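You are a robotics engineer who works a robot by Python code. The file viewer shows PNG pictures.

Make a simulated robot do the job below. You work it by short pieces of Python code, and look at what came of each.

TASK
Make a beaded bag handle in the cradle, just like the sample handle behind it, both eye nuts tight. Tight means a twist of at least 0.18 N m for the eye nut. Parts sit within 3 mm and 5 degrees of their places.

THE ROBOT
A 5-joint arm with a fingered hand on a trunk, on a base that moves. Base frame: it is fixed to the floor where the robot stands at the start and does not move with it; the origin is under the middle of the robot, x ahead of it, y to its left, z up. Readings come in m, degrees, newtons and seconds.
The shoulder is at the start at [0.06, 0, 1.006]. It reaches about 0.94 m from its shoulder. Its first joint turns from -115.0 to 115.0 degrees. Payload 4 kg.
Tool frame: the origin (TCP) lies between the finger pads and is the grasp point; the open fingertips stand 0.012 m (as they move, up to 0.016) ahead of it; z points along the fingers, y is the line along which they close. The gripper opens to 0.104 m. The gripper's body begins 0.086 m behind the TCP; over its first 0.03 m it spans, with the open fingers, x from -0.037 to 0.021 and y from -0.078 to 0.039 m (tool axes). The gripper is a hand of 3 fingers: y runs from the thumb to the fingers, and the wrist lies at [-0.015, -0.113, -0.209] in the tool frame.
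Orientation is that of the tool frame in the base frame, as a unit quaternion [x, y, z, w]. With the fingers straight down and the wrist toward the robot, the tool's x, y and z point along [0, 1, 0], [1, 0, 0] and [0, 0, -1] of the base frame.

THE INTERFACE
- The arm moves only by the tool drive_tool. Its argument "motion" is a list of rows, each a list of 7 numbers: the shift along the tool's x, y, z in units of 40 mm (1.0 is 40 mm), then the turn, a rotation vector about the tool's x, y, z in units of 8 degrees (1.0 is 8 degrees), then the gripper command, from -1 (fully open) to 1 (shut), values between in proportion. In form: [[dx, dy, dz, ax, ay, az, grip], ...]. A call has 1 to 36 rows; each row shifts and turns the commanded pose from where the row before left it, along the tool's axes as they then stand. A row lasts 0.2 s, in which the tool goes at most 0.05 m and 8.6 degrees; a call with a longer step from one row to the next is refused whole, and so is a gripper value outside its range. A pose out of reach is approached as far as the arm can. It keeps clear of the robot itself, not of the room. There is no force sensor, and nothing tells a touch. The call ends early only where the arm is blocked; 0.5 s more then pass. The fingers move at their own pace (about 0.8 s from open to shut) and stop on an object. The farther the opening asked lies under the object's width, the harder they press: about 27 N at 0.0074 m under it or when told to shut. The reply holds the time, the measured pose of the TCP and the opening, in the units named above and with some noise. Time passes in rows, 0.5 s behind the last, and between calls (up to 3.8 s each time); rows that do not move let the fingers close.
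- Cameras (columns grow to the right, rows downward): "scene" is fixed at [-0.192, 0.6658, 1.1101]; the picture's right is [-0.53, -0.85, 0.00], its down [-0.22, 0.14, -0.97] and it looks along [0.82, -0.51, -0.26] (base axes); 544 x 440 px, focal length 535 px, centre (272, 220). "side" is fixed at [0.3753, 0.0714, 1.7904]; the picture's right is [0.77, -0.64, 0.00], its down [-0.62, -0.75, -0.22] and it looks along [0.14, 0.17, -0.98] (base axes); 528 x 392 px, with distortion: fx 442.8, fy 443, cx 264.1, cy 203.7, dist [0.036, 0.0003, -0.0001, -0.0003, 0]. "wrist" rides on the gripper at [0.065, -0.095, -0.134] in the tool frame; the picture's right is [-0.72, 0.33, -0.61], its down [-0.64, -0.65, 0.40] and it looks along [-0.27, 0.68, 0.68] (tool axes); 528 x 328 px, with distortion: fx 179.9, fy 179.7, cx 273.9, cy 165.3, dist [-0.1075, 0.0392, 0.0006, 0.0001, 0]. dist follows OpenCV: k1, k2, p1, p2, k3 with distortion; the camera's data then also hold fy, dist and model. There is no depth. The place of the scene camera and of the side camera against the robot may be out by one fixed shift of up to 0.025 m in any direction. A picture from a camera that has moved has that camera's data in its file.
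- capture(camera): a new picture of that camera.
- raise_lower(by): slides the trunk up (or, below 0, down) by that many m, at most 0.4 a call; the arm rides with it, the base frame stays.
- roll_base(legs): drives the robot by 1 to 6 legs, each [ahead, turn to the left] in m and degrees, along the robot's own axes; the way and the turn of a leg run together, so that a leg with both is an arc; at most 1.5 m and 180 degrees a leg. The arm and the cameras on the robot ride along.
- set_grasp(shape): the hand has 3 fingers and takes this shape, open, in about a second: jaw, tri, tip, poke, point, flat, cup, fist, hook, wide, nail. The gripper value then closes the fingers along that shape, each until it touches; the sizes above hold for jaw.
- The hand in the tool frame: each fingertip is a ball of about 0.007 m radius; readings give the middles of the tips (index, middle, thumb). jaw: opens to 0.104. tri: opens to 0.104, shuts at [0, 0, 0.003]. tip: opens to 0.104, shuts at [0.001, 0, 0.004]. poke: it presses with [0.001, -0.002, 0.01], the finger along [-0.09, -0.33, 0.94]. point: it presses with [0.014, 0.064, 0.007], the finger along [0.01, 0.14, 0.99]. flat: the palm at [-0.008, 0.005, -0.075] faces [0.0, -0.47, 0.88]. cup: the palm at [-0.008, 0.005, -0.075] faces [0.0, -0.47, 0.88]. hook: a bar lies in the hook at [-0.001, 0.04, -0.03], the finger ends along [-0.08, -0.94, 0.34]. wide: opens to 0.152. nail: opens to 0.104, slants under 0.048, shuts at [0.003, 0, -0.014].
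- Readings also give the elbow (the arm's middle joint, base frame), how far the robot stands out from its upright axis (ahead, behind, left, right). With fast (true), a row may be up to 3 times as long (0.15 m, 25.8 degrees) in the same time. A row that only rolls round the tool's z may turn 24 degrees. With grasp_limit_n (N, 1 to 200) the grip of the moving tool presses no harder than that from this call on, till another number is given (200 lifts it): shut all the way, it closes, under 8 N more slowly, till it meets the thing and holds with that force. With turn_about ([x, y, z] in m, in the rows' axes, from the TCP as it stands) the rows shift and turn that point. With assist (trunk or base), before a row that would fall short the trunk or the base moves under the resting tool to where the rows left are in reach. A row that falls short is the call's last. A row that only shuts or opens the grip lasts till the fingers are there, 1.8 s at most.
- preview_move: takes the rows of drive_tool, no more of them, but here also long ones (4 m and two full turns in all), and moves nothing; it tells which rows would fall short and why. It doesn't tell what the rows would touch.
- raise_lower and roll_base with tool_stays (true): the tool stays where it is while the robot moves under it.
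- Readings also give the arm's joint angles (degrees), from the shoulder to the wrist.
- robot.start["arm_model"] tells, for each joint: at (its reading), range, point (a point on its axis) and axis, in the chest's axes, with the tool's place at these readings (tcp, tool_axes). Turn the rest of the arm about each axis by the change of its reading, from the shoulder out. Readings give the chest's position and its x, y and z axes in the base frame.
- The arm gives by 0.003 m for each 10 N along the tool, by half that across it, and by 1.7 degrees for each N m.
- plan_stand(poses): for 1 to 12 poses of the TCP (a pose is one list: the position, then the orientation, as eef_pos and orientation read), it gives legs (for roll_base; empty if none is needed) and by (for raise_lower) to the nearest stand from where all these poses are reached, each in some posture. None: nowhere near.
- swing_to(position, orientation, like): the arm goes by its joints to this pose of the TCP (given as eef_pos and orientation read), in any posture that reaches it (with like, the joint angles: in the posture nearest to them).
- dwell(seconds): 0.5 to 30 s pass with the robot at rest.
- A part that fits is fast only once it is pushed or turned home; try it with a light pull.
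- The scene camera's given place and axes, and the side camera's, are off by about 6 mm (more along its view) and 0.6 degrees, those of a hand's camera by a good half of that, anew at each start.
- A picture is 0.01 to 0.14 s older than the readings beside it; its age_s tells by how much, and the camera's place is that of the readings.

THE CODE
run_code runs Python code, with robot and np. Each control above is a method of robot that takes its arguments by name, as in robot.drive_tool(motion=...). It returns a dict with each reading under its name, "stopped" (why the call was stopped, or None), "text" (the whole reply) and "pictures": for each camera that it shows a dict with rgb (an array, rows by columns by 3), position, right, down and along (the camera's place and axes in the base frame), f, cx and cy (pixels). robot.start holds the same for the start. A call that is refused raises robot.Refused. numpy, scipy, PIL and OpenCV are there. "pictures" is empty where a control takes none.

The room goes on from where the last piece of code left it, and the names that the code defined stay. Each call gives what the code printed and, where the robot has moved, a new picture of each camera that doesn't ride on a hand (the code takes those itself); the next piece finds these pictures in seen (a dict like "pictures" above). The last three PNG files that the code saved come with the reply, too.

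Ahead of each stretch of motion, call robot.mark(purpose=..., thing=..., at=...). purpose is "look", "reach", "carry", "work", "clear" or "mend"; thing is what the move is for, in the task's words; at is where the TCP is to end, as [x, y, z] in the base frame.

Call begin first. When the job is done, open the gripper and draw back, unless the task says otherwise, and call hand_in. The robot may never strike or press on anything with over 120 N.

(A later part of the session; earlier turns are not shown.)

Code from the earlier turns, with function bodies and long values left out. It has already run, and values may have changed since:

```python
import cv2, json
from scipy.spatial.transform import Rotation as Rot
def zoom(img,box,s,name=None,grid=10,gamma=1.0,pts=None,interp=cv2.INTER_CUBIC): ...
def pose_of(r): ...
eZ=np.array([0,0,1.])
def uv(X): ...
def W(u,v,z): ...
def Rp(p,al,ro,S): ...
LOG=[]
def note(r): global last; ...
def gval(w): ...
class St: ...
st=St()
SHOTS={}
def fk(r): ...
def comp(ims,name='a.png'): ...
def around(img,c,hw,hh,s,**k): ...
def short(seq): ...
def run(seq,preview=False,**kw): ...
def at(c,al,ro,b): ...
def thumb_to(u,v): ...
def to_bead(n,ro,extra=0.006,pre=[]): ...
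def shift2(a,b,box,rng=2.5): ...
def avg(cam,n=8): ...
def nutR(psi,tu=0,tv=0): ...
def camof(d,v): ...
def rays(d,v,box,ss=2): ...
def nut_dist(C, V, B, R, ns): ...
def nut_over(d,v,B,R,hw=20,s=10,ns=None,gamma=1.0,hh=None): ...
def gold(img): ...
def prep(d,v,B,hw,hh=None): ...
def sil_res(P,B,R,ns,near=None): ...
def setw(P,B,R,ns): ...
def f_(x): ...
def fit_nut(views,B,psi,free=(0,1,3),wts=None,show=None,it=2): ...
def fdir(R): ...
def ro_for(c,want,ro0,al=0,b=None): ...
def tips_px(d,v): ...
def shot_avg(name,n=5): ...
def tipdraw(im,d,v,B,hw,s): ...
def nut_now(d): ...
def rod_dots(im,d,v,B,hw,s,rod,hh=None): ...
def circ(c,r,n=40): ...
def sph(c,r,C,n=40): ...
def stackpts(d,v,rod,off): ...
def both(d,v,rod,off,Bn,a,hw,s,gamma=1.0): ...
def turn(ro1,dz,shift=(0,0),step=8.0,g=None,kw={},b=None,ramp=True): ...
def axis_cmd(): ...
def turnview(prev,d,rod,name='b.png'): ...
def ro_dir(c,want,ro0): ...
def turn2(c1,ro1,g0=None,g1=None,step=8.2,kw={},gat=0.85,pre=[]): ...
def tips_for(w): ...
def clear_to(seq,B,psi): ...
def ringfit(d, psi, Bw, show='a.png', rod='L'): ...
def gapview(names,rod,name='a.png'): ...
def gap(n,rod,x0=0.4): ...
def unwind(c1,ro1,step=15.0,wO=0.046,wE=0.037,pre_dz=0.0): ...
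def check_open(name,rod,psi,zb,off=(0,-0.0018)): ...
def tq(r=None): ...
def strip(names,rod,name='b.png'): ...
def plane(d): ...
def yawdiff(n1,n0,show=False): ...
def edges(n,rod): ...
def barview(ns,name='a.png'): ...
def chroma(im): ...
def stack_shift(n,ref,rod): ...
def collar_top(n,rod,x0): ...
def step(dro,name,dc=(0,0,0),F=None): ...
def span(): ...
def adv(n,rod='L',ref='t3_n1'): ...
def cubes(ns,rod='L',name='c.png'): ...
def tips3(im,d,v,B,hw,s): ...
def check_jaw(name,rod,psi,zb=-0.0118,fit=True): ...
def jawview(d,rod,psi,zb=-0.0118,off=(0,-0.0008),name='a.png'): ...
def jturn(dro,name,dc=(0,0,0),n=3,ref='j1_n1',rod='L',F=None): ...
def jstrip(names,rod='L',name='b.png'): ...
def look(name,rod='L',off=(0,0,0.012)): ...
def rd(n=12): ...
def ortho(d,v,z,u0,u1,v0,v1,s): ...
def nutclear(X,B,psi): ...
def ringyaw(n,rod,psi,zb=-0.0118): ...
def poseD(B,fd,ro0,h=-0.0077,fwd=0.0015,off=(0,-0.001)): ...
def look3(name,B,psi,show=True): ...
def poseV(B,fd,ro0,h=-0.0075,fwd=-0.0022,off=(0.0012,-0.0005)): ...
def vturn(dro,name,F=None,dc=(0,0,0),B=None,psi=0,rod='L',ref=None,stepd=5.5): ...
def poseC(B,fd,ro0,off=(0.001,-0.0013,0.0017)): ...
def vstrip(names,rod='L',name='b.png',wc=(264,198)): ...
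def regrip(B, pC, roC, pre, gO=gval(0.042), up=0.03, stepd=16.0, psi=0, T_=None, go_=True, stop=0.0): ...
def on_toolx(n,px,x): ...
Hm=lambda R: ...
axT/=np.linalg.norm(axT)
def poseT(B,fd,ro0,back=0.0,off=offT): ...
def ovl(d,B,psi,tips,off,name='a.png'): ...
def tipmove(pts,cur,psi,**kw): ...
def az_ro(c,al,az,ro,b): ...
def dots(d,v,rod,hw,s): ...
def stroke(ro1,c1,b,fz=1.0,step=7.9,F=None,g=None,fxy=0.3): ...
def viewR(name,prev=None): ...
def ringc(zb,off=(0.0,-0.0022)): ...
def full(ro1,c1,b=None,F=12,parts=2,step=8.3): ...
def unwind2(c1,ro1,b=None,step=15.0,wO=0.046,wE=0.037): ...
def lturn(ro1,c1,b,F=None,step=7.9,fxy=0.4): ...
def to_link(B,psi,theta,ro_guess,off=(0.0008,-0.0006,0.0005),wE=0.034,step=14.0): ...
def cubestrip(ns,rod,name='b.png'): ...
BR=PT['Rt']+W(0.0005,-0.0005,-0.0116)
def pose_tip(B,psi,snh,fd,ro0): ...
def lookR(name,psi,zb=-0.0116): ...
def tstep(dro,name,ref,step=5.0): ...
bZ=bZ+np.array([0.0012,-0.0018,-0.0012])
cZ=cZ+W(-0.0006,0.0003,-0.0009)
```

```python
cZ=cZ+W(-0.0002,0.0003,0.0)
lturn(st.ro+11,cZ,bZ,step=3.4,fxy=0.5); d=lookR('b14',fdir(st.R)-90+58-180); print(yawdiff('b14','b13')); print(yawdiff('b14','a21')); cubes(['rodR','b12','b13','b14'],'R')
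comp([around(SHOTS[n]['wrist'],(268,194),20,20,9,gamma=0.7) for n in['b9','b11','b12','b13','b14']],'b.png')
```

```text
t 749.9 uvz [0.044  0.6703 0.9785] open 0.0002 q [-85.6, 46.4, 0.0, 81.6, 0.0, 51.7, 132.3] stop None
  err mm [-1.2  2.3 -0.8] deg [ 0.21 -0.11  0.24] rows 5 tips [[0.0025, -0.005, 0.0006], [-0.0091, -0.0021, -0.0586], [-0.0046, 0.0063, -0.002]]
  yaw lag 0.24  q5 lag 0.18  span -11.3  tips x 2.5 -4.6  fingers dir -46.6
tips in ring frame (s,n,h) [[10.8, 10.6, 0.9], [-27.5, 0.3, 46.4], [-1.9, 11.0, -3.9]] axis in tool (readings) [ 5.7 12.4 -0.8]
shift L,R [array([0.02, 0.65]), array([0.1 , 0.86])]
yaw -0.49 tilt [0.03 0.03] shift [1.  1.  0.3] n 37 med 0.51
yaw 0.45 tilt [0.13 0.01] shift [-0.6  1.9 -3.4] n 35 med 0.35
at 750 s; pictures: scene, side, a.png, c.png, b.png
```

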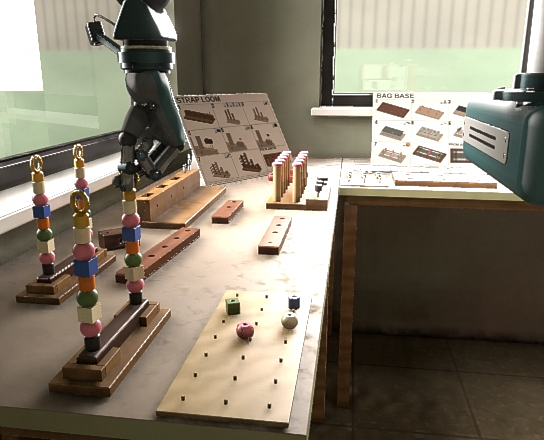

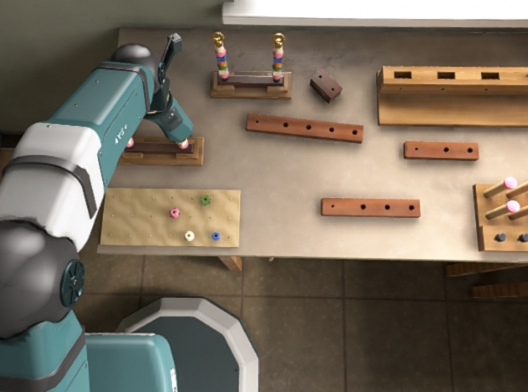

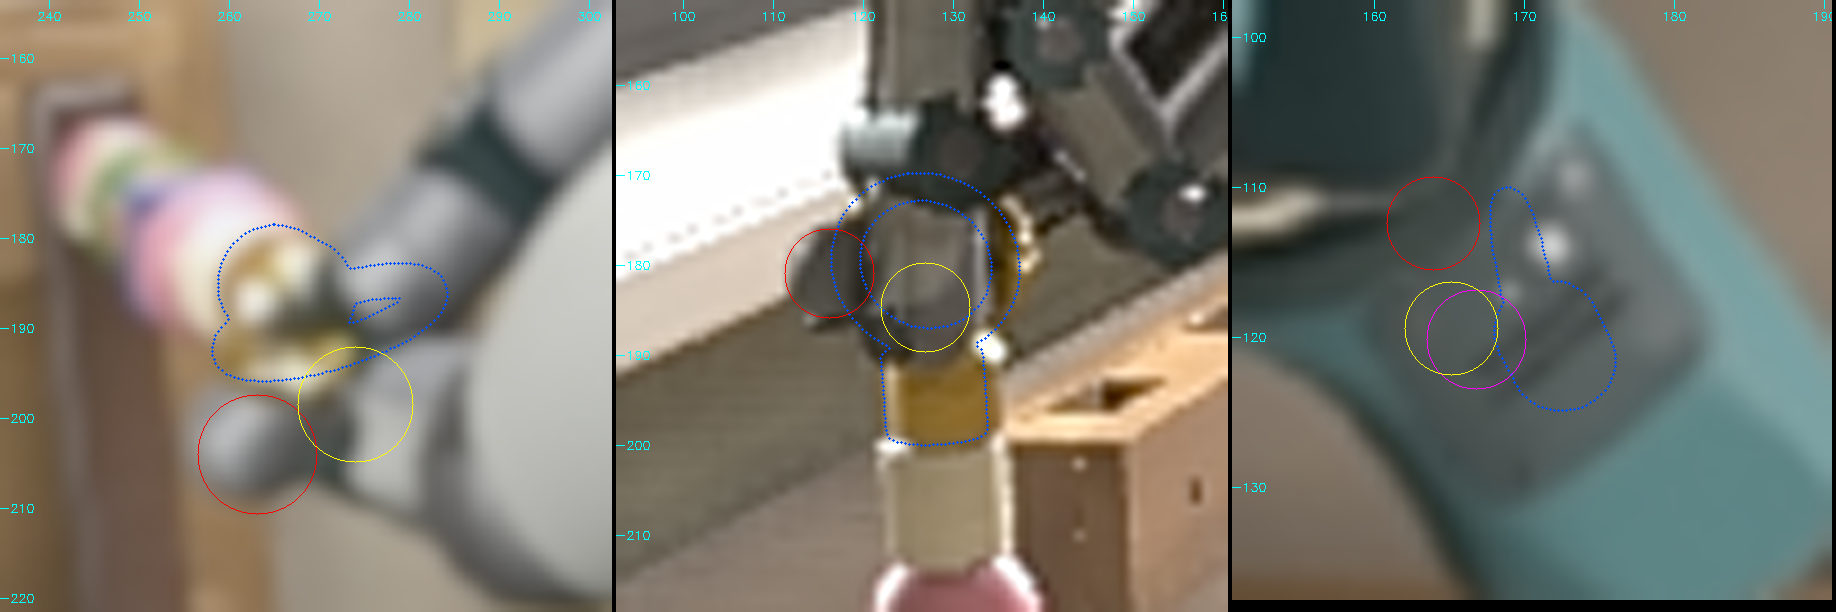

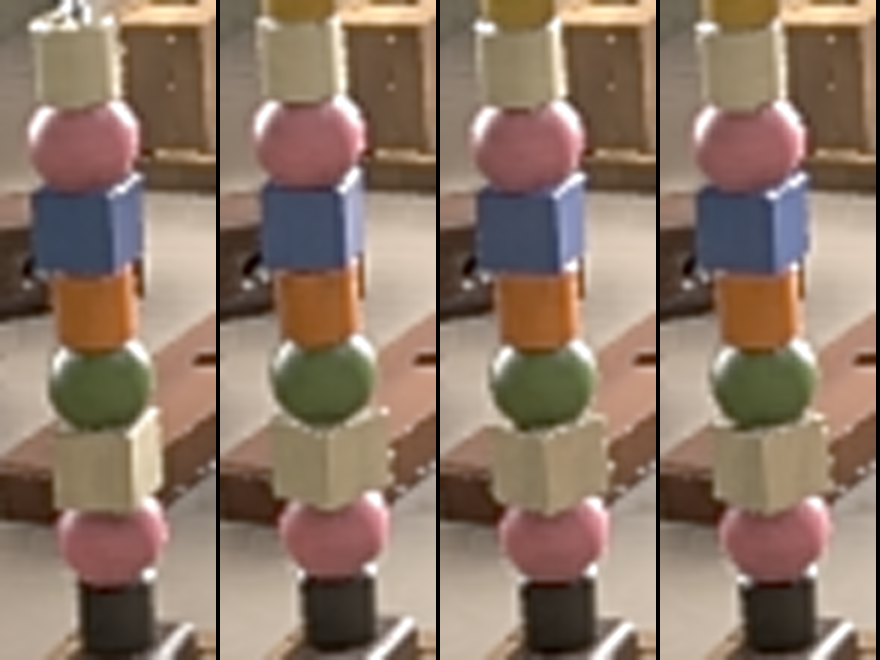

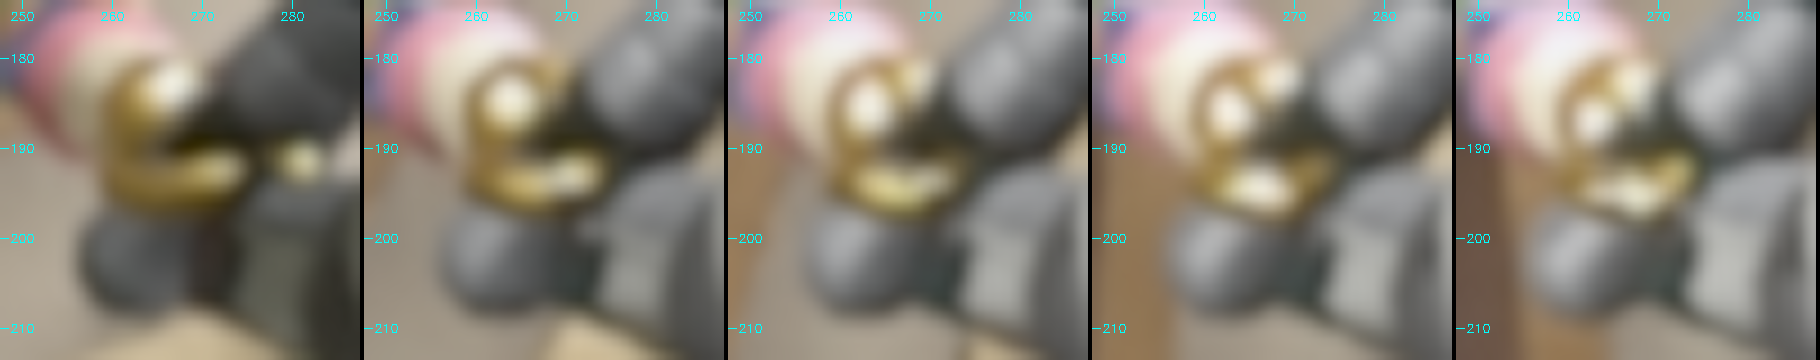

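```python
lturn(st.ro+11,cZ,bZ,step=3.4,fxy=0.5); d=shot_avg('b15',5); print(yawdiff('b15','a21'),[np.round(stack_shift('b15','rodR',r_),2) for r_ in 'LR'])
pm,Rm=pose_of(last); lag=np.degrees(Rot.from_matrix(Rm@st.R.T).as_rotvec())[2]
if lag<0.7:
    lturn(st.ro+11,cZ,bZ,step=3.4,fxy=0.5)
d=lookR('b16',fdir(st.R)-90+46-180); print(yawdiff('b16','a21'),yawdiff('b16','a12'),yawdiff('b16','a7'),sep='\n'); cubes(['rodR','b14','b15','b16'],'R')
comp([around(SHOTS[n]['wrist'],(268,194),20,20,9,gamma=0.7) for n in['b11','b14','b15','b16']],'b.png')
```

```text
t 751.4 uvz [0.0453 0.6697 0.9801] open 0.0002 q [-86.1, 46.3, 0.0, 81.9, 0.0, 51.6, 143.1] stop None
  err mm [-0.7  0.4  0.8] deg [ 0.21 -0.02  0.29] rows 5 tips [[0.0025, -0.005, 0.0006], [-0.0084, -0.0013, -0.0581], [-0.0046, 0.0063, -0.002]]
  yaw lag 0.29  q5 lag 0.38  span -11.3  tips x 2.5 -4.6  fingers dir -57.0
yaw 0.60 tilt [-0.08  0.08] shift [ 0.1  3.2 -4. ] n 32 med 0.42 [array([-0.01,  1.19]), array([-0.17,  1.47])]
t 752.9 uvz [0.0454 0.6719 0.9793] open 0.0002 q [-86.8, 46.4, 0.0, 81.7, 0.0, 51.8, 154.3] stop None
  err mm [-1.7  1.6 -0. ] deg [0.19 0.05 0.27] rows 5 tips [[0.0025, -0.005, 0.0006], [-0.0085, -0.0017, -0.0586], [-0.0064, 0.0045, -0.0011]]
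  yaw lag 0.27  q5 lag 0.18  span -9.5  tips x 2.5 -6.4  fingers dir -67.5
tips in ring frame (s,n,h) [[6.0, 12.3, 1.7], [-29.1, -6.4, 47.0], [-6.3, 12.7, -2.7]] axis in tool (readings) [ 7.1 11.4  1. ]
shift L,R [array([-0.27,  1.99]), array([0.18, 2.26])]
yaw 0.64 tilt [-0.02  0.08] shift [-0.   2.1 -4.7] n 32 med 0.57
yaw 0.26 tilt [ 0.   -0.17] shift [-0.3  1.7 -1.1] n 48 med 0.57
yaw 0.35 tilt [ 0.28 -0.23] shift [-1.4  0.9 -0.8] n 55 med 0.67
at 753 s; pictures: scene, side, a.png, c.png, b.png
```

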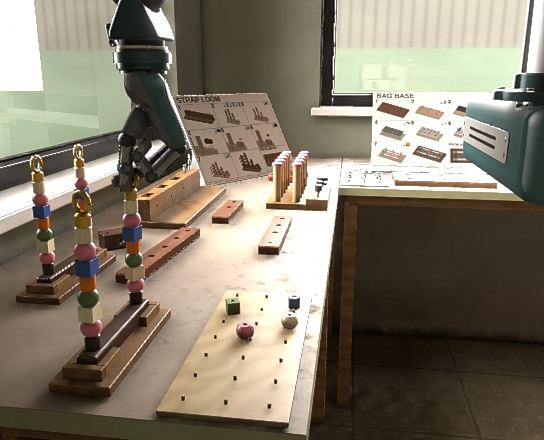

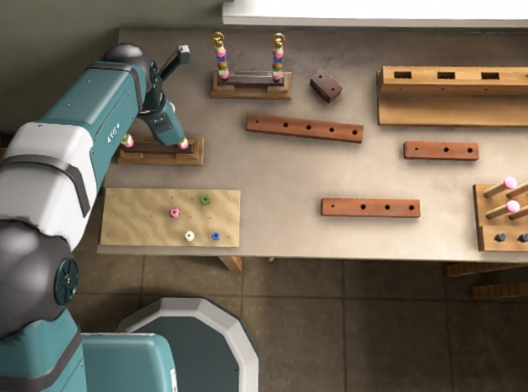

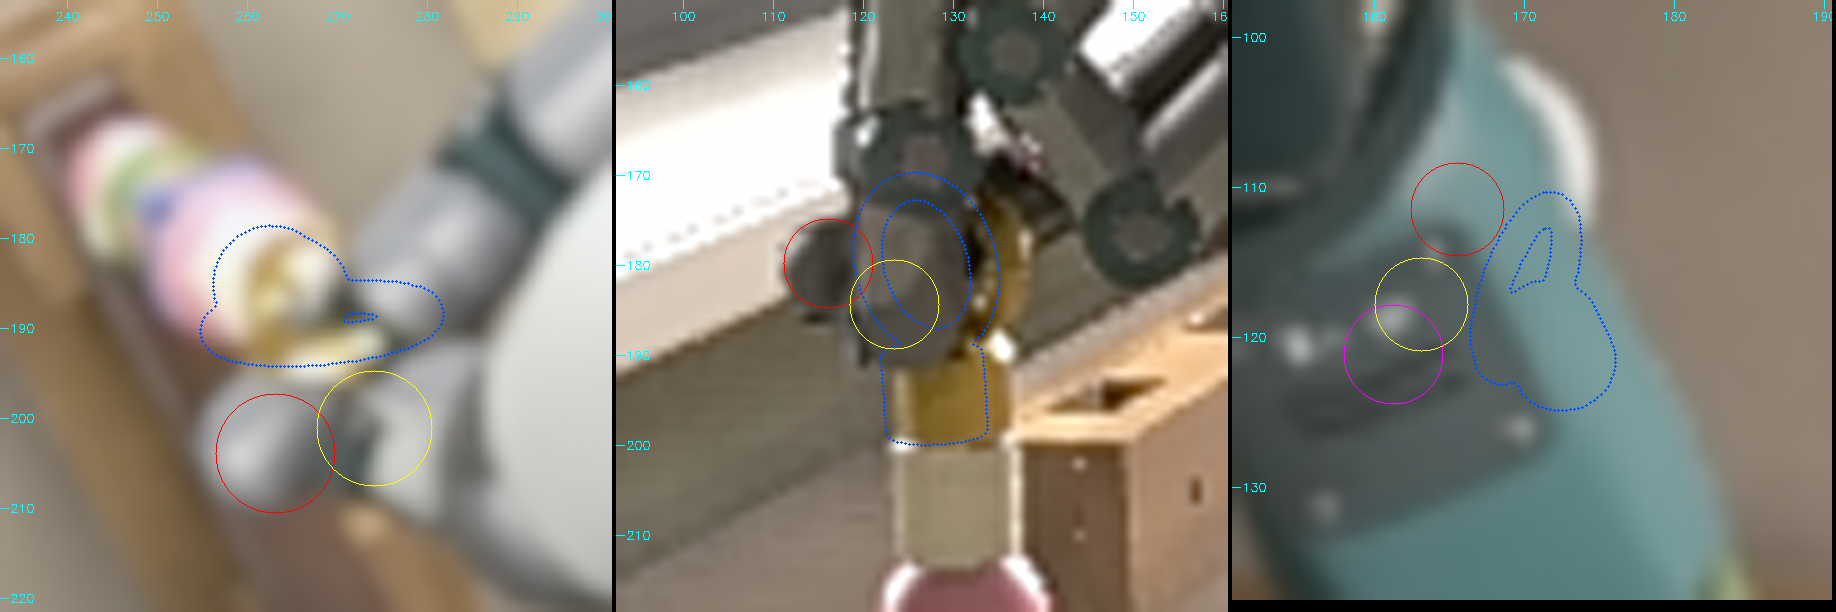

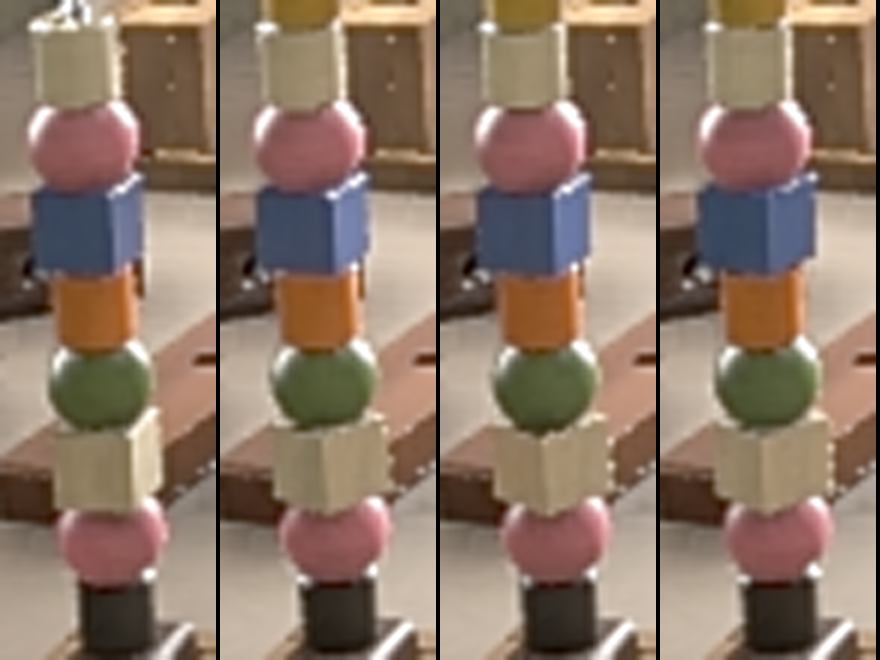

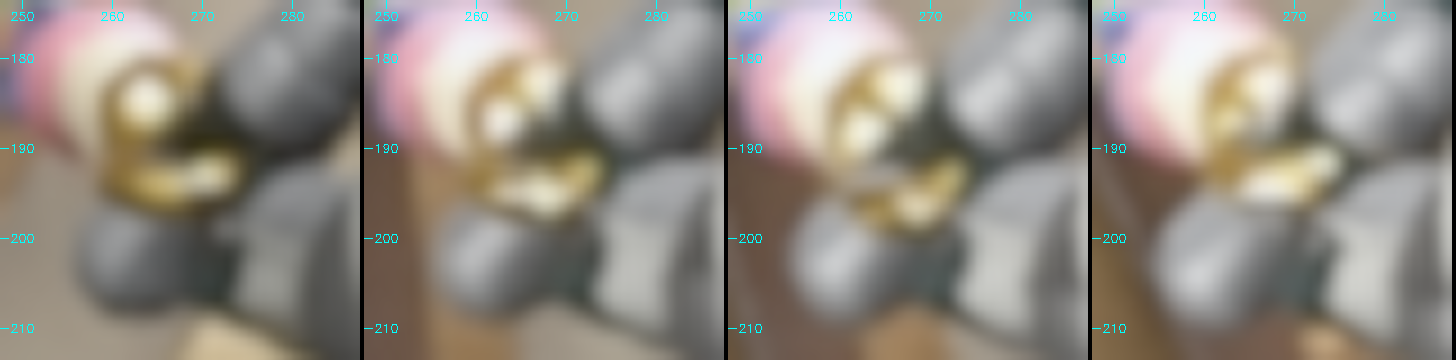

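```python
import inspect
d=lookR('c0',70)
print('axT',axT,'world',uv(st.R@axT),'fdir',fdir(st.R), 'bZ',bZ,'cZ',uv(cZ),'cur pivot',uv(st.p+st.R@bZ),'BR',uv(BR))
from PIL import Image
Image.fromarray(np.clip(d['scene'],0,255).astype(np.uint8)).resize((1088,880),Image.BICUBIC).save('b.png')
Image.fromarray(np.clip(d['wrist'],0,255).astype(np.uint8)).resize((1056,656),Image.BICUBIC).save('c.png')
```

```text
tips in ring frame (s,n,h) [[6.4, 12.1, 1.7], [-29.3, -5.7, 47.0], [-6.0, 12.9, -2.7]] axis in tool (readings) [ 7.1 11.4  1. ]
shift L,R [array([-0.27,  1.97]), array([0.18, 2.3 ])]
axT [ 0.0896903   0.60092498 -0.7942574 ] world [ 0.45027434 -0.85026473  0.27258559] fdir -67.45066971914241 bZ [ 0.00223453  0.00790235 -0.0024302 ] cZ [0.05214903 0.66395989 0.97650436] cur pivot [0.05214903 0.66395989 0.97650436] BR [0.05528877 0.666716   0.95566268]
at 753 s; pictures: a.png, b.png, c.png
```

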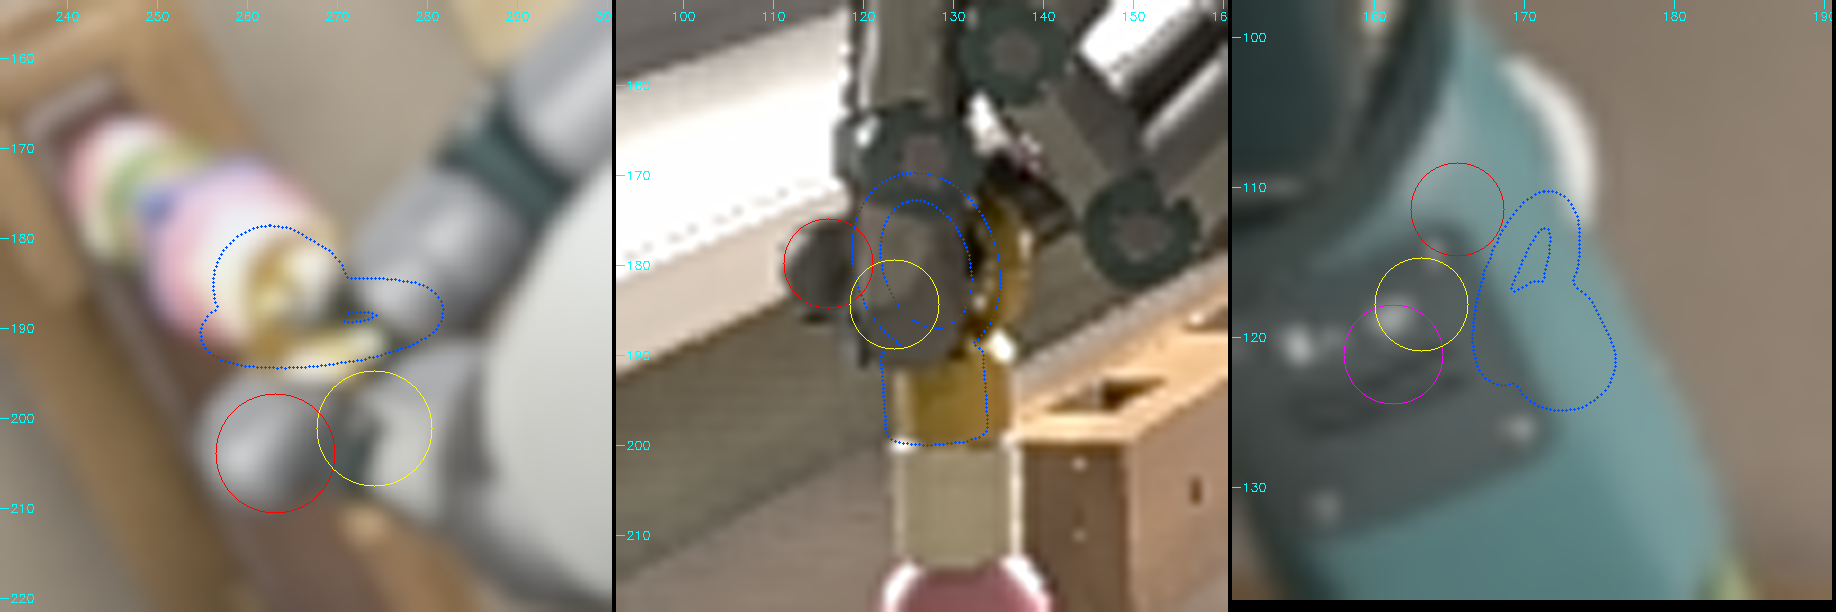

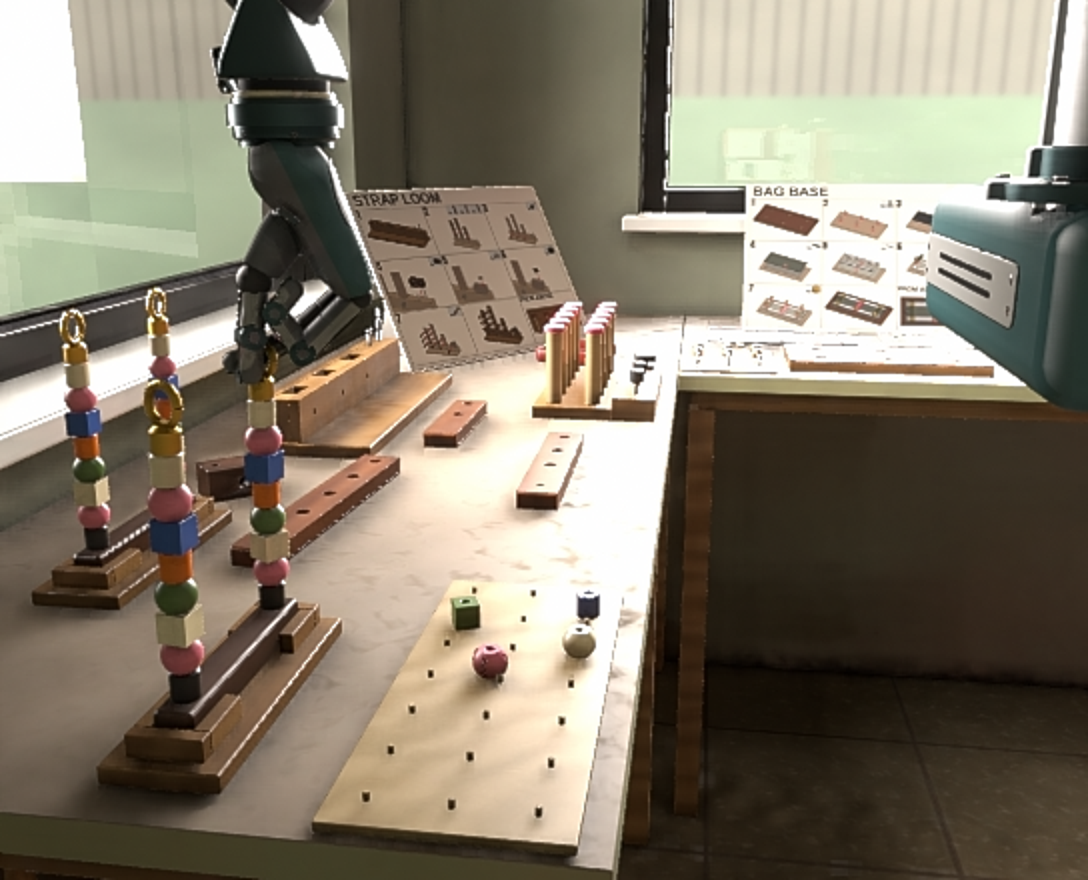

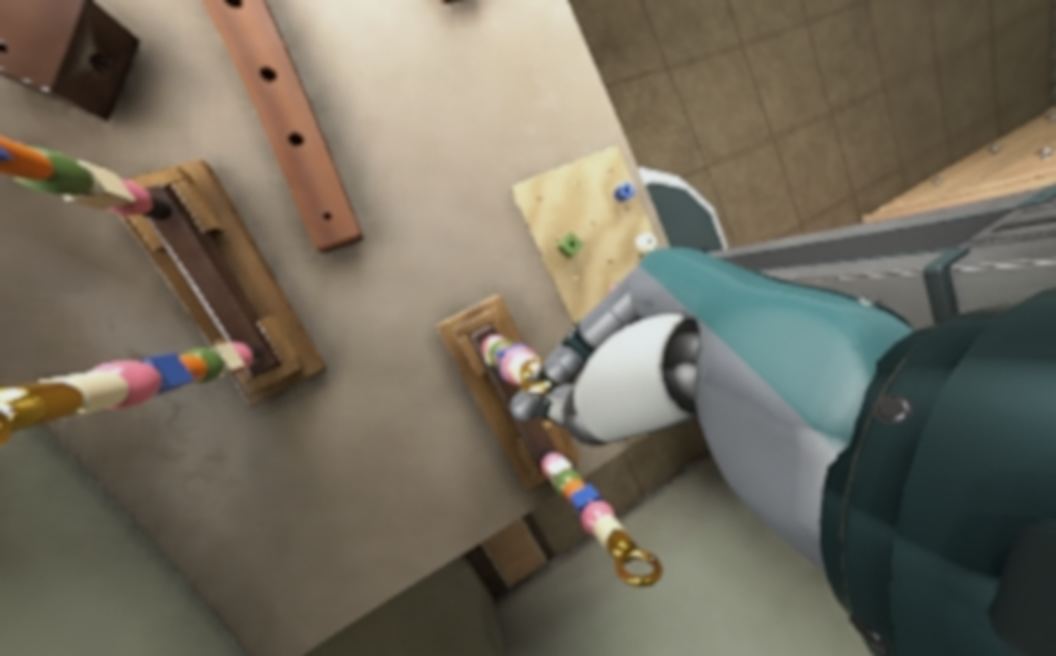

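```python
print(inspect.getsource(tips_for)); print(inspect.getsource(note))
for w in (0,0.004,0.006,0.01,0.016,0.03): print(w,np.round(np.array(tips_for(w))*1000,1).tolist())
print(type(LOG),len(LOG))
for r in LOG[-3:]: print(r if not isinstance(r,dict) else {k:r[k] for k in r if k in('t','opening','fingertips')})
print(list(SHOTS.keys())[-140:])
```

```text
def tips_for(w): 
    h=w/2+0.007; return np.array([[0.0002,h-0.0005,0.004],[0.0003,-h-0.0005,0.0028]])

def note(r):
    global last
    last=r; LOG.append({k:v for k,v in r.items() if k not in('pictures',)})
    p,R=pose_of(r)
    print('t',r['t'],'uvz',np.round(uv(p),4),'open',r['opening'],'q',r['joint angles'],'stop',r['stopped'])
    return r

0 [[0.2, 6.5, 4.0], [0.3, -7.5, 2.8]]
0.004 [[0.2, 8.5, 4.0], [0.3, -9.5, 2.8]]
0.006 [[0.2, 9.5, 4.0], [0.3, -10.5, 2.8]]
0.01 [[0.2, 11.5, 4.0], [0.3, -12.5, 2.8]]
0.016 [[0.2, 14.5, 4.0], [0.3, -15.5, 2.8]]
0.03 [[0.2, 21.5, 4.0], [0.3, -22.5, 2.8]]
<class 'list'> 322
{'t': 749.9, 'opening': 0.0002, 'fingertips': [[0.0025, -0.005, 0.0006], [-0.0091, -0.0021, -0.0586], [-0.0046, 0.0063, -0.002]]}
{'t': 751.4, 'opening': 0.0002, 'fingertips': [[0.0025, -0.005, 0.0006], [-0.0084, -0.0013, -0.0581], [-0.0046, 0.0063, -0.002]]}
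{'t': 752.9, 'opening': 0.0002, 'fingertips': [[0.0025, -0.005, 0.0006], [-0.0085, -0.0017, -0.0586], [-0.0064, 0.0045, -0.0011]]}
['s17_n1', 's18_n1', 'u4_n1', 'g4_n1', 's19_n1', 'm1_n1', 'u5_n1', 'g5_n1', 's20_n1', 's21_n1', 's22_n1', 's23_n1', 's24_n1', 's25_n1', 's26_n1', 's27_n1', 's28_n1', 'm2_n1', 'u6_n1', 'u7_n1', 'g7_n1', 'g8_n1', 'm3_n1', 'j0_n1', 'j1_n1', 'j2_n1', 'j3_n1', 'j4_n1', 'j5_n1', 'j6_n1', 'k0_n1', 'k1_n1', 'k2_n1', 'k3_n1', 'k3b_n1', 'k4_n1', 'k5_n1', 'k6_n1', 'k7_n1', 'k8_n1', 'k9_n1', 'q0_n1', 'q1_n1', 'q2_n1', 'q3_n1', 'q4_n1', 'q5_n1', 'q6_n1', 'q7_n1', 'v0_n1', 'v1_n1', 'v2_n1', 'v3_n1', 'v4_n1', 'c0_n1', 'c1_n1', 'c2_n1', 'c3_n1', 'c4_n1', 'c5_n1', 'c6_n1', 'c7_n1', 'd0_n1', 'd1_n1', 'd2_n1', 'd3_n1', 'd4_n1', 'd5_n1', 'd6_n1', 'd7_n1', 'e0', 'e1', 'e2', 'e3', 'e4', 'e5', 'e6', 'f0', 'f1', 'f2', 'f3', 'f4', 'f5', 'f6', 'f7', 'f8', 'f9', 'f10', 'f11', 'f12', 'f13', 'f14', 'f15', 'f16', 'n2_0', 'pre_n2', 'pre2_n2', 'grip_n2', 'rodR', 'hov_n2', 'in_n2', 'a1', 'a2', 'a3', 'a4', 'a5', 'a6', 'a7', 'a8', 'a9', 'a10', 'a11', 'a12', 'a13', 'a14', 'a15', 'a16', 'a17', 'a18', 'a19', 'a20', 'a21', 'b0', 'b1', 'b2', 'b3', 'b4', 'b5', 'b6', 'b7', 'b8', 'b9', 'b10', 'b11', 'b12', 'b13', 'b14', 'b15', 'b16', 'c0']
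at 753 s; pictures: none, as the robot has not moved
```

```python
def crop(n,box,k=5):
    im=zoom(SHOTS[n]['scene'],box,k,grid=0,gamma=0.6).copy(); cv2.putText(im,n,(2,14),0,0.55,(0,255,255),2); return im
print(SHOTS['f10'].keys())
ims=[crop(n,(45,165,120,230),4) for n in ['f%d'%i for i in range(5,17)]]
Image.fromarray(np.vstack([np.hstack(ims[i:i+6]) for i in (0,6)])).save('a.png')
ims=[crop(n,(95,150,170,215),4) for n in ['b%d'%i for i in range(5,17)]]
Image.fromarray(np.vstack([np.hstack(ims[i:i+6]) for i in (0,6)])).save('b.png')
for r in LOG:
    if r['t']>690: print(r['t'],r['fingertips'][0],r['fingertips'][2],r['joint angles'][6],np.round(uv(np.array(r['eef_pos'])),4))
```

```text
dict_keys(['r', 'cmd', 'scene', 'side', 'wrist', 'wcam', 'wcam_read'])
690.1 [0.0026, 0.0056, 0.0029] [0.001, -0.0111, 0.0017] 55.2 [0.0511 0.6663 0.991 ]
693.9 [0.0017, 0.0052, 0.0016] [0.0013, -0.0098, 0.0025] 169.1 [0.055  0.667  0.9916]
698.4 [0.0004, 0.0244, 0.0035] [0.0001, -0.0249, 0.0025] -34.7 [0.0537 0.6602 0.9966]
700.5 [0.0013, 0.0073, 0.0031] [-0.0002, -0.0112, 0.0017] -34.6 [0.0529 0.6603 0.9922]
703.6 [0.0008, 0.0062, 0.0038] [0.0011, -0.0102, 0.0018] 50.1 [0.0505 0.6657 0.9906]
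706.1 [0.0042, 0.002, 0.0048] [-0.0009, -0.0046, 0.0016] 110.1 [0.0537 0.6698 0.9913]
711.2 [0.0001, 0.025, 0.0044] [0.0001, -0.0261, 0.0031] -103.8 [0.0523 0.6627 0.9873]
713.1 [-0.0011, 0.014, 0.0044] [-0.0003, -0.0202, 0.003] -103.6 [0.0512 0.6643 0.9848]
717.3 [0.0005, 0.0126, 0.0041] [-0.0001, -0.0177, 0.0024] 26.1 [0.0542 0.6674 0.9852]
719.1 [0.0005, 0.0126, 0.0041] [-0.0001, -0.0177, 0.0024] 74.1 [0.0572 0.6654 0.9855]
721.2 [0.0005, 0.0126, 0.0041] [-0.0001, -0.0177, 0.0024] 129.1 [0.0581 0.6652 0.9858]
726.7 [0.001, 0.0113, 0.0036] [0.001, -0.0135, 0.0026] -91.3 [0.0458 0.6659 1.0012]
727.8 [0.001, 0.0125, 0.0042] [-0.0003, -0.0126, 0.0031] -91.5 [0.0551 0.6657 0.9965]
728.9 [0.0008, 0.0109, 0.0044] [-0.0003, -0.0126, 0.0031] -91.2 [0.0602 0.6673 0.9933]
730.2 [0.0003, 0.0095, 0.0036] [-0.0003, -0.0126, 0.0031] -91.2 [0.0625 0.6683 0.9914]
731.4 [-0.0005, 0.0144, 0.0039] [-0.0003, -0.0126, 0.0031] -91.2 [0.0615 0.6691 0.9968]
732.7 [0.0026, 0.0001, -0.0007] [-0.0065, 0.0027, -0.0017] -91.1 [0.055  0.6664 0.9889]
734.7 [0.0028, -0.0006, 0.0007] [-0.0058, 0.0015, -0.0005] -61.3 [0.0625 0.6625 0.9844]
737.3 [0.0043, -0.0026, -0.0003] [-0.0028, 0.0031, -0.001] -6.5 [0.0574 0.6576 0.9834]
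739.7 [0.0035, -0.0048, -0.0009] [-0.0046, 0.0063, -0.002] 23.5 [0.0526 0.6596 0.9822]
741.7 [0.0035, -0.0048, -0.0009] [-0.0046, 0.0063, -0.002] 51.5 [0.0491 0.6577 0.9795]
743.6 [0.0035, -0.0048, -0.0009] [-0.0046, 0.0063, -0.002] 76.3 [0.0451 0.6609 0.979 ]
745.4 [0.0035, -0.0048, -0.0009] [-0.0046, 0.0063, -0.002] 91.3 [0.0461 0.6648 0.9782]
747.0 [0.0035, -0.0048, -0.0009] [-0.0046, 0.0063, -0.002] 107.1 [0.0433 0.6654 0.9807]
748.5 [0.0035, -0.0048, -0.0009] [-0.0046, 0.0063, -0.002] 121.2 [0.0449 0.6669 0.9796]
749.9 [0.0025, -0.005, 0.0006] [-0.0046, 0.0063, -0.002] 132.3 [0.044  0.6703 0.9785]
751.4 [0.0025, -0.005, 0.0006] [-0.0046, 0.0063, -0.002] 143.1 [0.0453 0.6697 0.9801]
752.9 [0.0025, -0.005, 0.0006] [-0.0064, 0.0045, -0.0011] 154.3 [0.0454 0.6719 0.9793]
at 753 s; pictures: a.png, b.png
```

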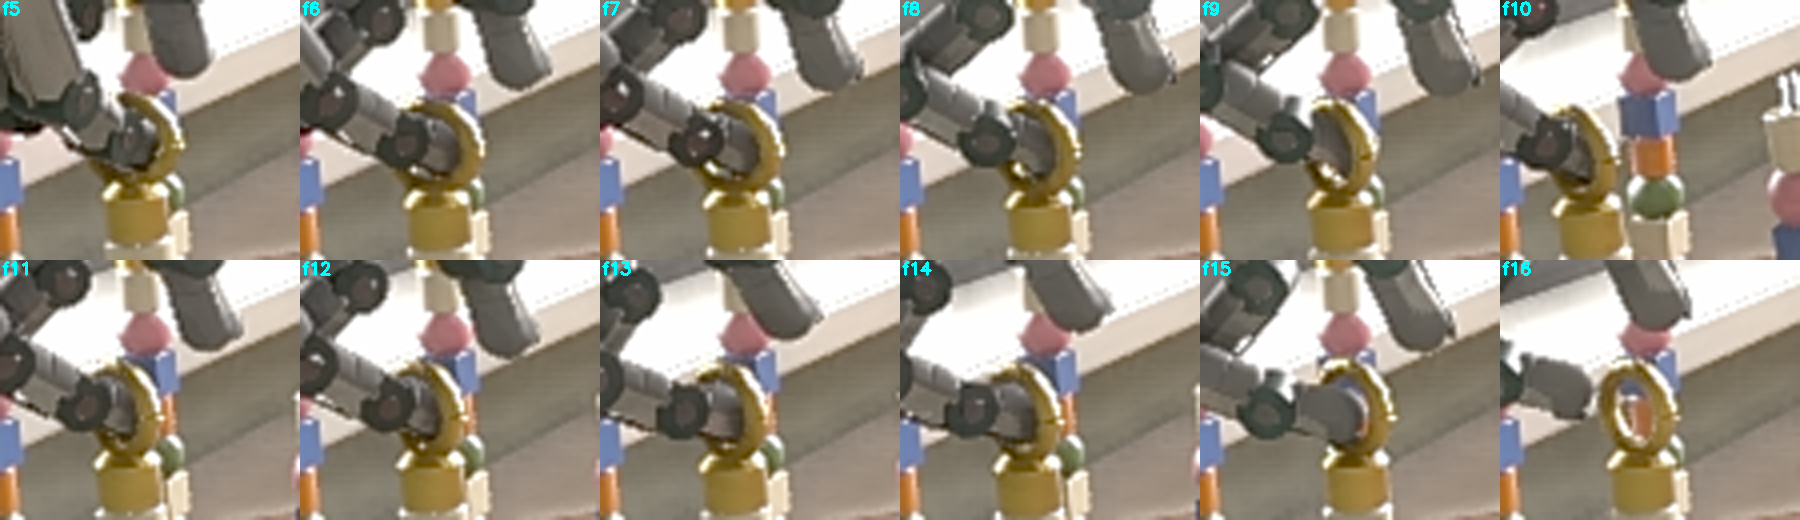

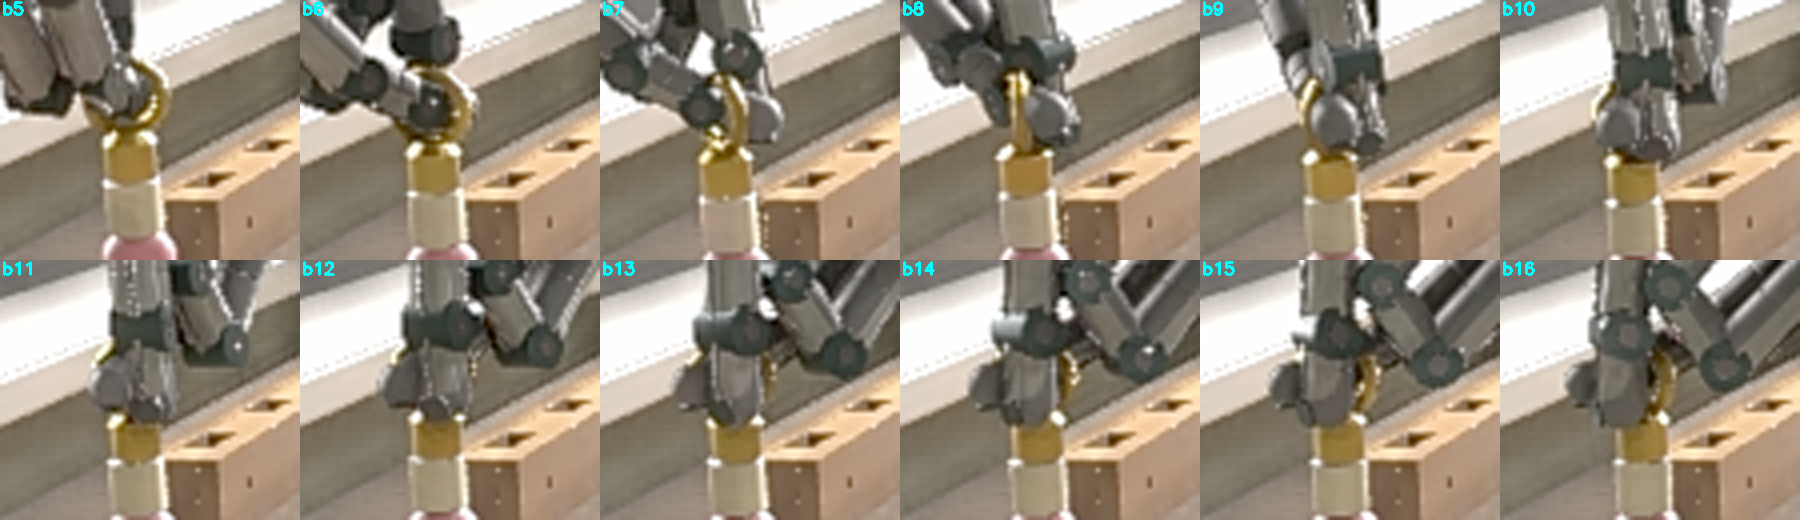

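```python
CR=BR+eZ*0.0245
eR=W(-0.0005,0.001,0)   # measured minus commanded
def fpose(depth,az,al,w,off=(0,0,0),bi=None,ro0=None):
    b=tips_for(w)[0] if bi is None else bi
    ro=az_ro(CR,al,az,st.ro if ro0 is None else ro0,b)
    R=Rp(at(CR,al,ro,b),al,ro,st.S); a=R@axT
    c=CR-eR+W(*off)/1000-a*depth/1000
    return (at(c,al,ro,b),al,ro,gval(w))
ro0=st.ro; c0=st.p+st.R@bZ
seq=[(at(c0+W(0.0005,0.0005,0),0,ro0-4,bZ),0,ro0-4,1.0),(at(c0+W(0.001,0.001,0.0005),0,ro0-10,bZ),0,ro0-10,1.0)]
w=0.012
seq+=[fpose(9,-48,1,w,off=(0,-1.5,0)),fpose(8,-46,4,w,off=(0,-1,0)),fpose(6.5,-45,8,w,off=(0,-0.5,0)),fpose(5,-44,12,w),fpose(3.5,-44,15,w),fpose(3,-44,16,w)]
for s in seq:
    R=Rp(s[0],s[1],s[2],st.S); a=uv(R@axT); print(np.round(uv(s[0]),4),round(s[1],1),round(s[2],1),'pitch',round(np.degrees(np.arcsin(a[2])),1),'thumb',np.round(nutR(70).T@(s[0]+R@tips_for(w)[1]-CR)*1000,1))
print(short(seq))
```

```text
[0.0472 0.6704 0.9793] 0 150.5 pitch 15.8 thumb [ 9.6 17.7  5. ]
[0.0471 0.6704 0.9798] 0 144.5 pitch 15.8 thumb [ 8.6 18.5  5.5]
[0.0452 0.6764 0.9886] 1 138.9 pitch 15.1 thumb [12.5 23.1 14.5]
[0.0453 0.6752 0.9894] 4 136.2 pitch 13.2 thumb [10.7 22.8 15.8]
[0.046  0.6737 0.9903] 8 134.4 pitch 10.7 thumb [ 8.8 21.7 17.2]
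[0.0467 0.6722 0.991 ] 12 132.8 pitch 8.3 thumb [ 6.8 20.5 18.4]
[0.0477 0.6706 0.9914] 15 132.5 pitch 6.5 thumb [ 5.2 18.9 19.2]
[0.0481 0.67   0.9915] 16 132.4 pitch 5.9 thumb [ 4.6 18.4 19.4]
None
at 753 s; pictures: scene, side
```

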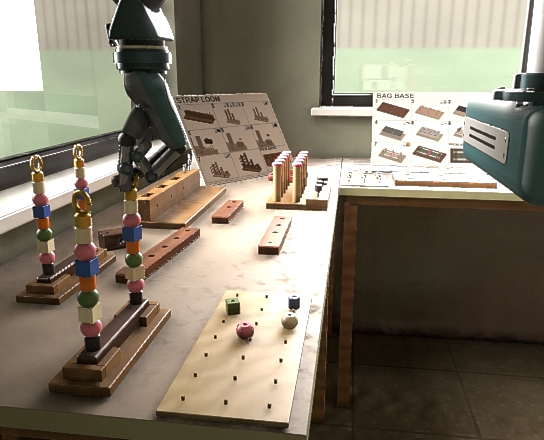

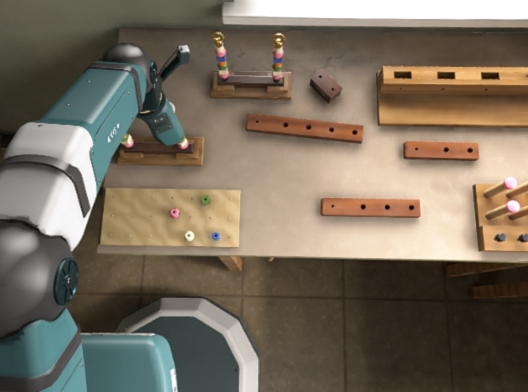

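```python
bi0=np.array([0.0025,-0.005,0.0006]); bi1=tips_for(w)[0]
seq=[(at(c0+W(0.0005,0.0005,0),0,ro0-4,bZ),0,ro0-4,1.0),(at(c0+W(0.001,0.001,0.0005),0,ro0-10,bZ),0,ro0-10,1.0)]
s3=fpose(9,-48,1,w,off=(0,-1.5,0)); s4=fpose(8,-46,4,w,off=(0,-1,0))
seq+=[(seq[-1][0]*0.65+s3[0]*0.35,)+s3[1:],(seq[-1][0]*0.2+s4[0]*0.8,)+s4[1:],fpose(6.5,-45,8,w,off=(0,-0.5,-0.5)),fpose(5,-44,12,w,off=(0,0,-0.5)),fpose(3.5,-44,15,w,off=(0,0,-0.5)),fpose(3,-44,16,w,off=(0,0,-0.5))]
assert short(seq) is None
robot.mark(purpose='clear',thing='right eye nut',at=[float(x) for x in seq[-1][0]])
r=run(seq); tq()
d=lookR('c1',70); barview(['rodR','c0','c1'],'b.png')
```

```text
t 755.0 uvz [0.0477 0.6718 0.9952] open 0.0133 q [-85.3, 38.3, 0.0, 97.7, 0.0, 27.5, 132.2] stop None
  err mm [-0.4  1.8  4.2] deg [ 0.49 -0.05  0.26] rows 8 tips [[-0.0005, 0.0144, 0.004], [-0.009, -0.0035, -0.0472], [-0.0008, -0.0132, 0.0023]]
  yaw lag 0.26  q5 lag 0.16  span 27.6  tips x -0.5 -0.8  fingers dir -35.2
tips in ring frame (s,n,h) [[1.1, 1.9, 1.8], [-27.0, -12.6, 46.7], [5.0, 19.4, 23.0]] axis in tool (readings) [-2.6 23.4  9.1]
shift L,R [array([5.34, 5.08]), array([1.13, 4.62])]
at 755 s; pictures: scene, side, a.png, b.png
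```

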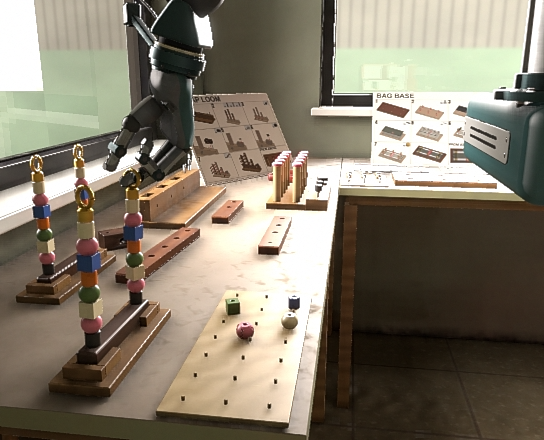

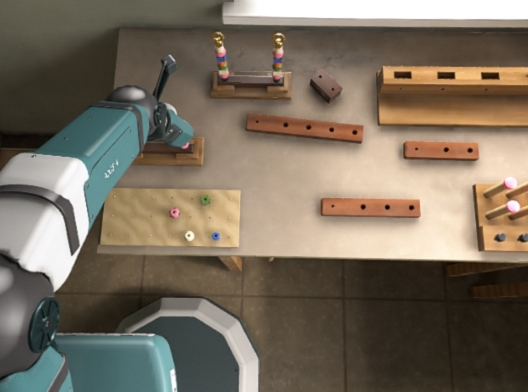

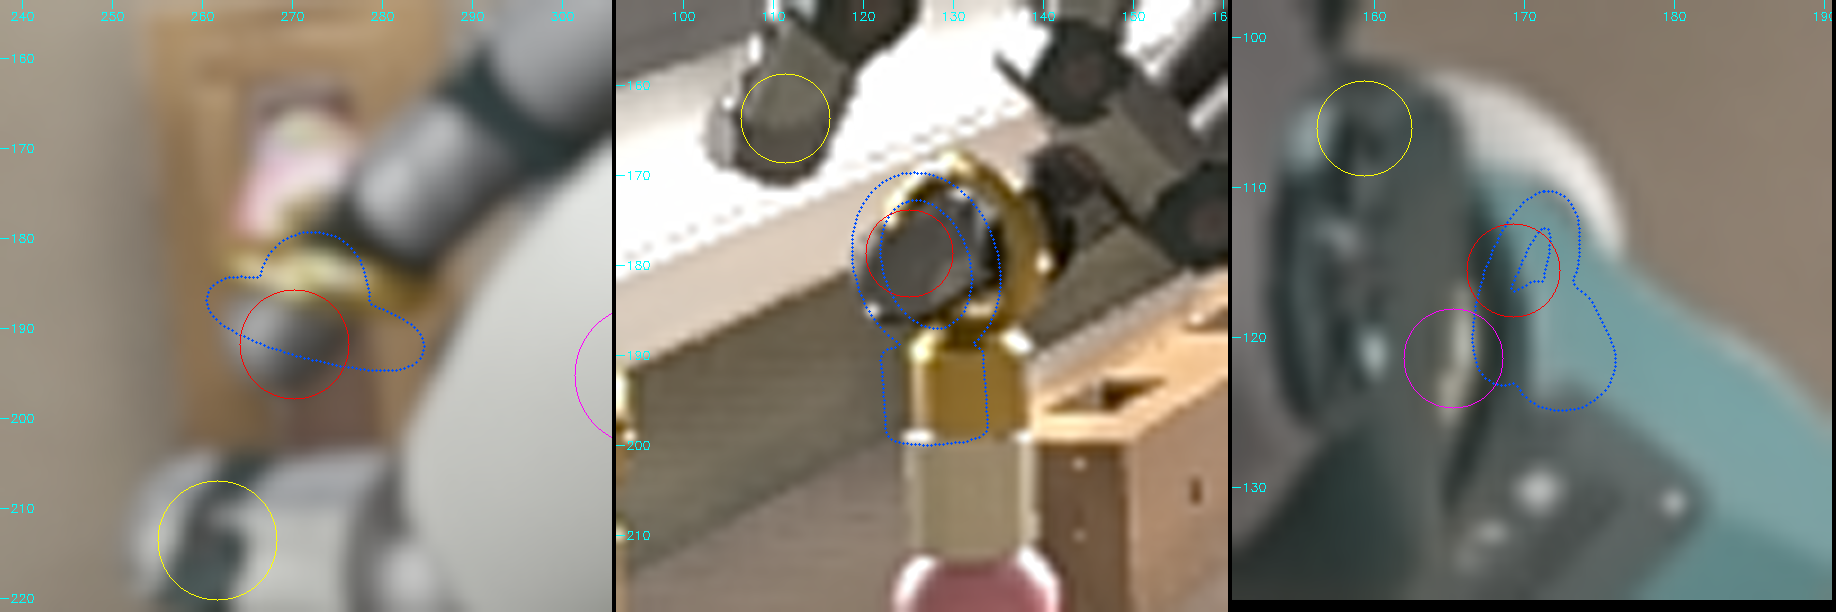

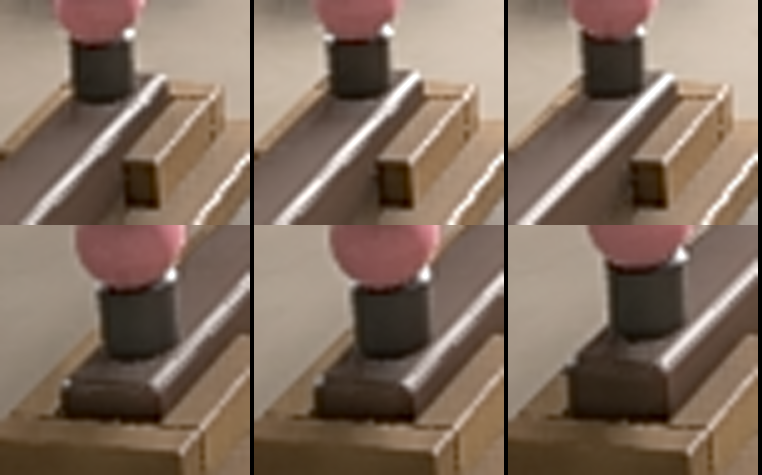

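```python
s=SHOTS['c1']; sc=(s['scene']+3*avg('scene',18))/4
comp([zoom(sc,(100,145,175,205),14,grid=10,gamma=0.5),zoom(s['wrist'],(245,150,315,225),11,grid=10,gamma=0.7)],'a.png')
print(last['text'])
print(uv(fk(last)[0]), uv(st.p))
```

```text
t: 755.0
eef_pos: [0.4751, 0.4774, 0.9952]
orientation: [0.907, 0.055, 0.091, -0.408]
opening: 0.0133
shape: tip
fingertips: [[-0.0005, 0.0144, 0.004], [-0.009, -0.0035, -0.0472], [-0.0008, -0.0132, 0.0023]]
joint angles: [-85.3, 38.3, 0.0, 97.7, 0.0, 27.5, 132.2]
elbow: [0.2187, 0.2027, 1.4402]
joints allow a turn about the tool's z of: [0.0, 0.0]
trunk travel left (down, up): [-0.707, 0.283]
robot x, y, heading: [0.0053, 0.0719, -40.8]
stands out: [0.286, 0.286, 0.632, 0.326]
chest position: [0.006, 0.0719, 1.197]
chest axes: [[0.7601, -0.6498, 0.0003], [0.6498, 0.7601, 0.0001], [-0.0003, 0.0001, 1.0]]
[0.04898141 0.67104909 0.99539071] [0.04806691 0.67003403 0.99102465]
at 755 s; pictures: a.png
```

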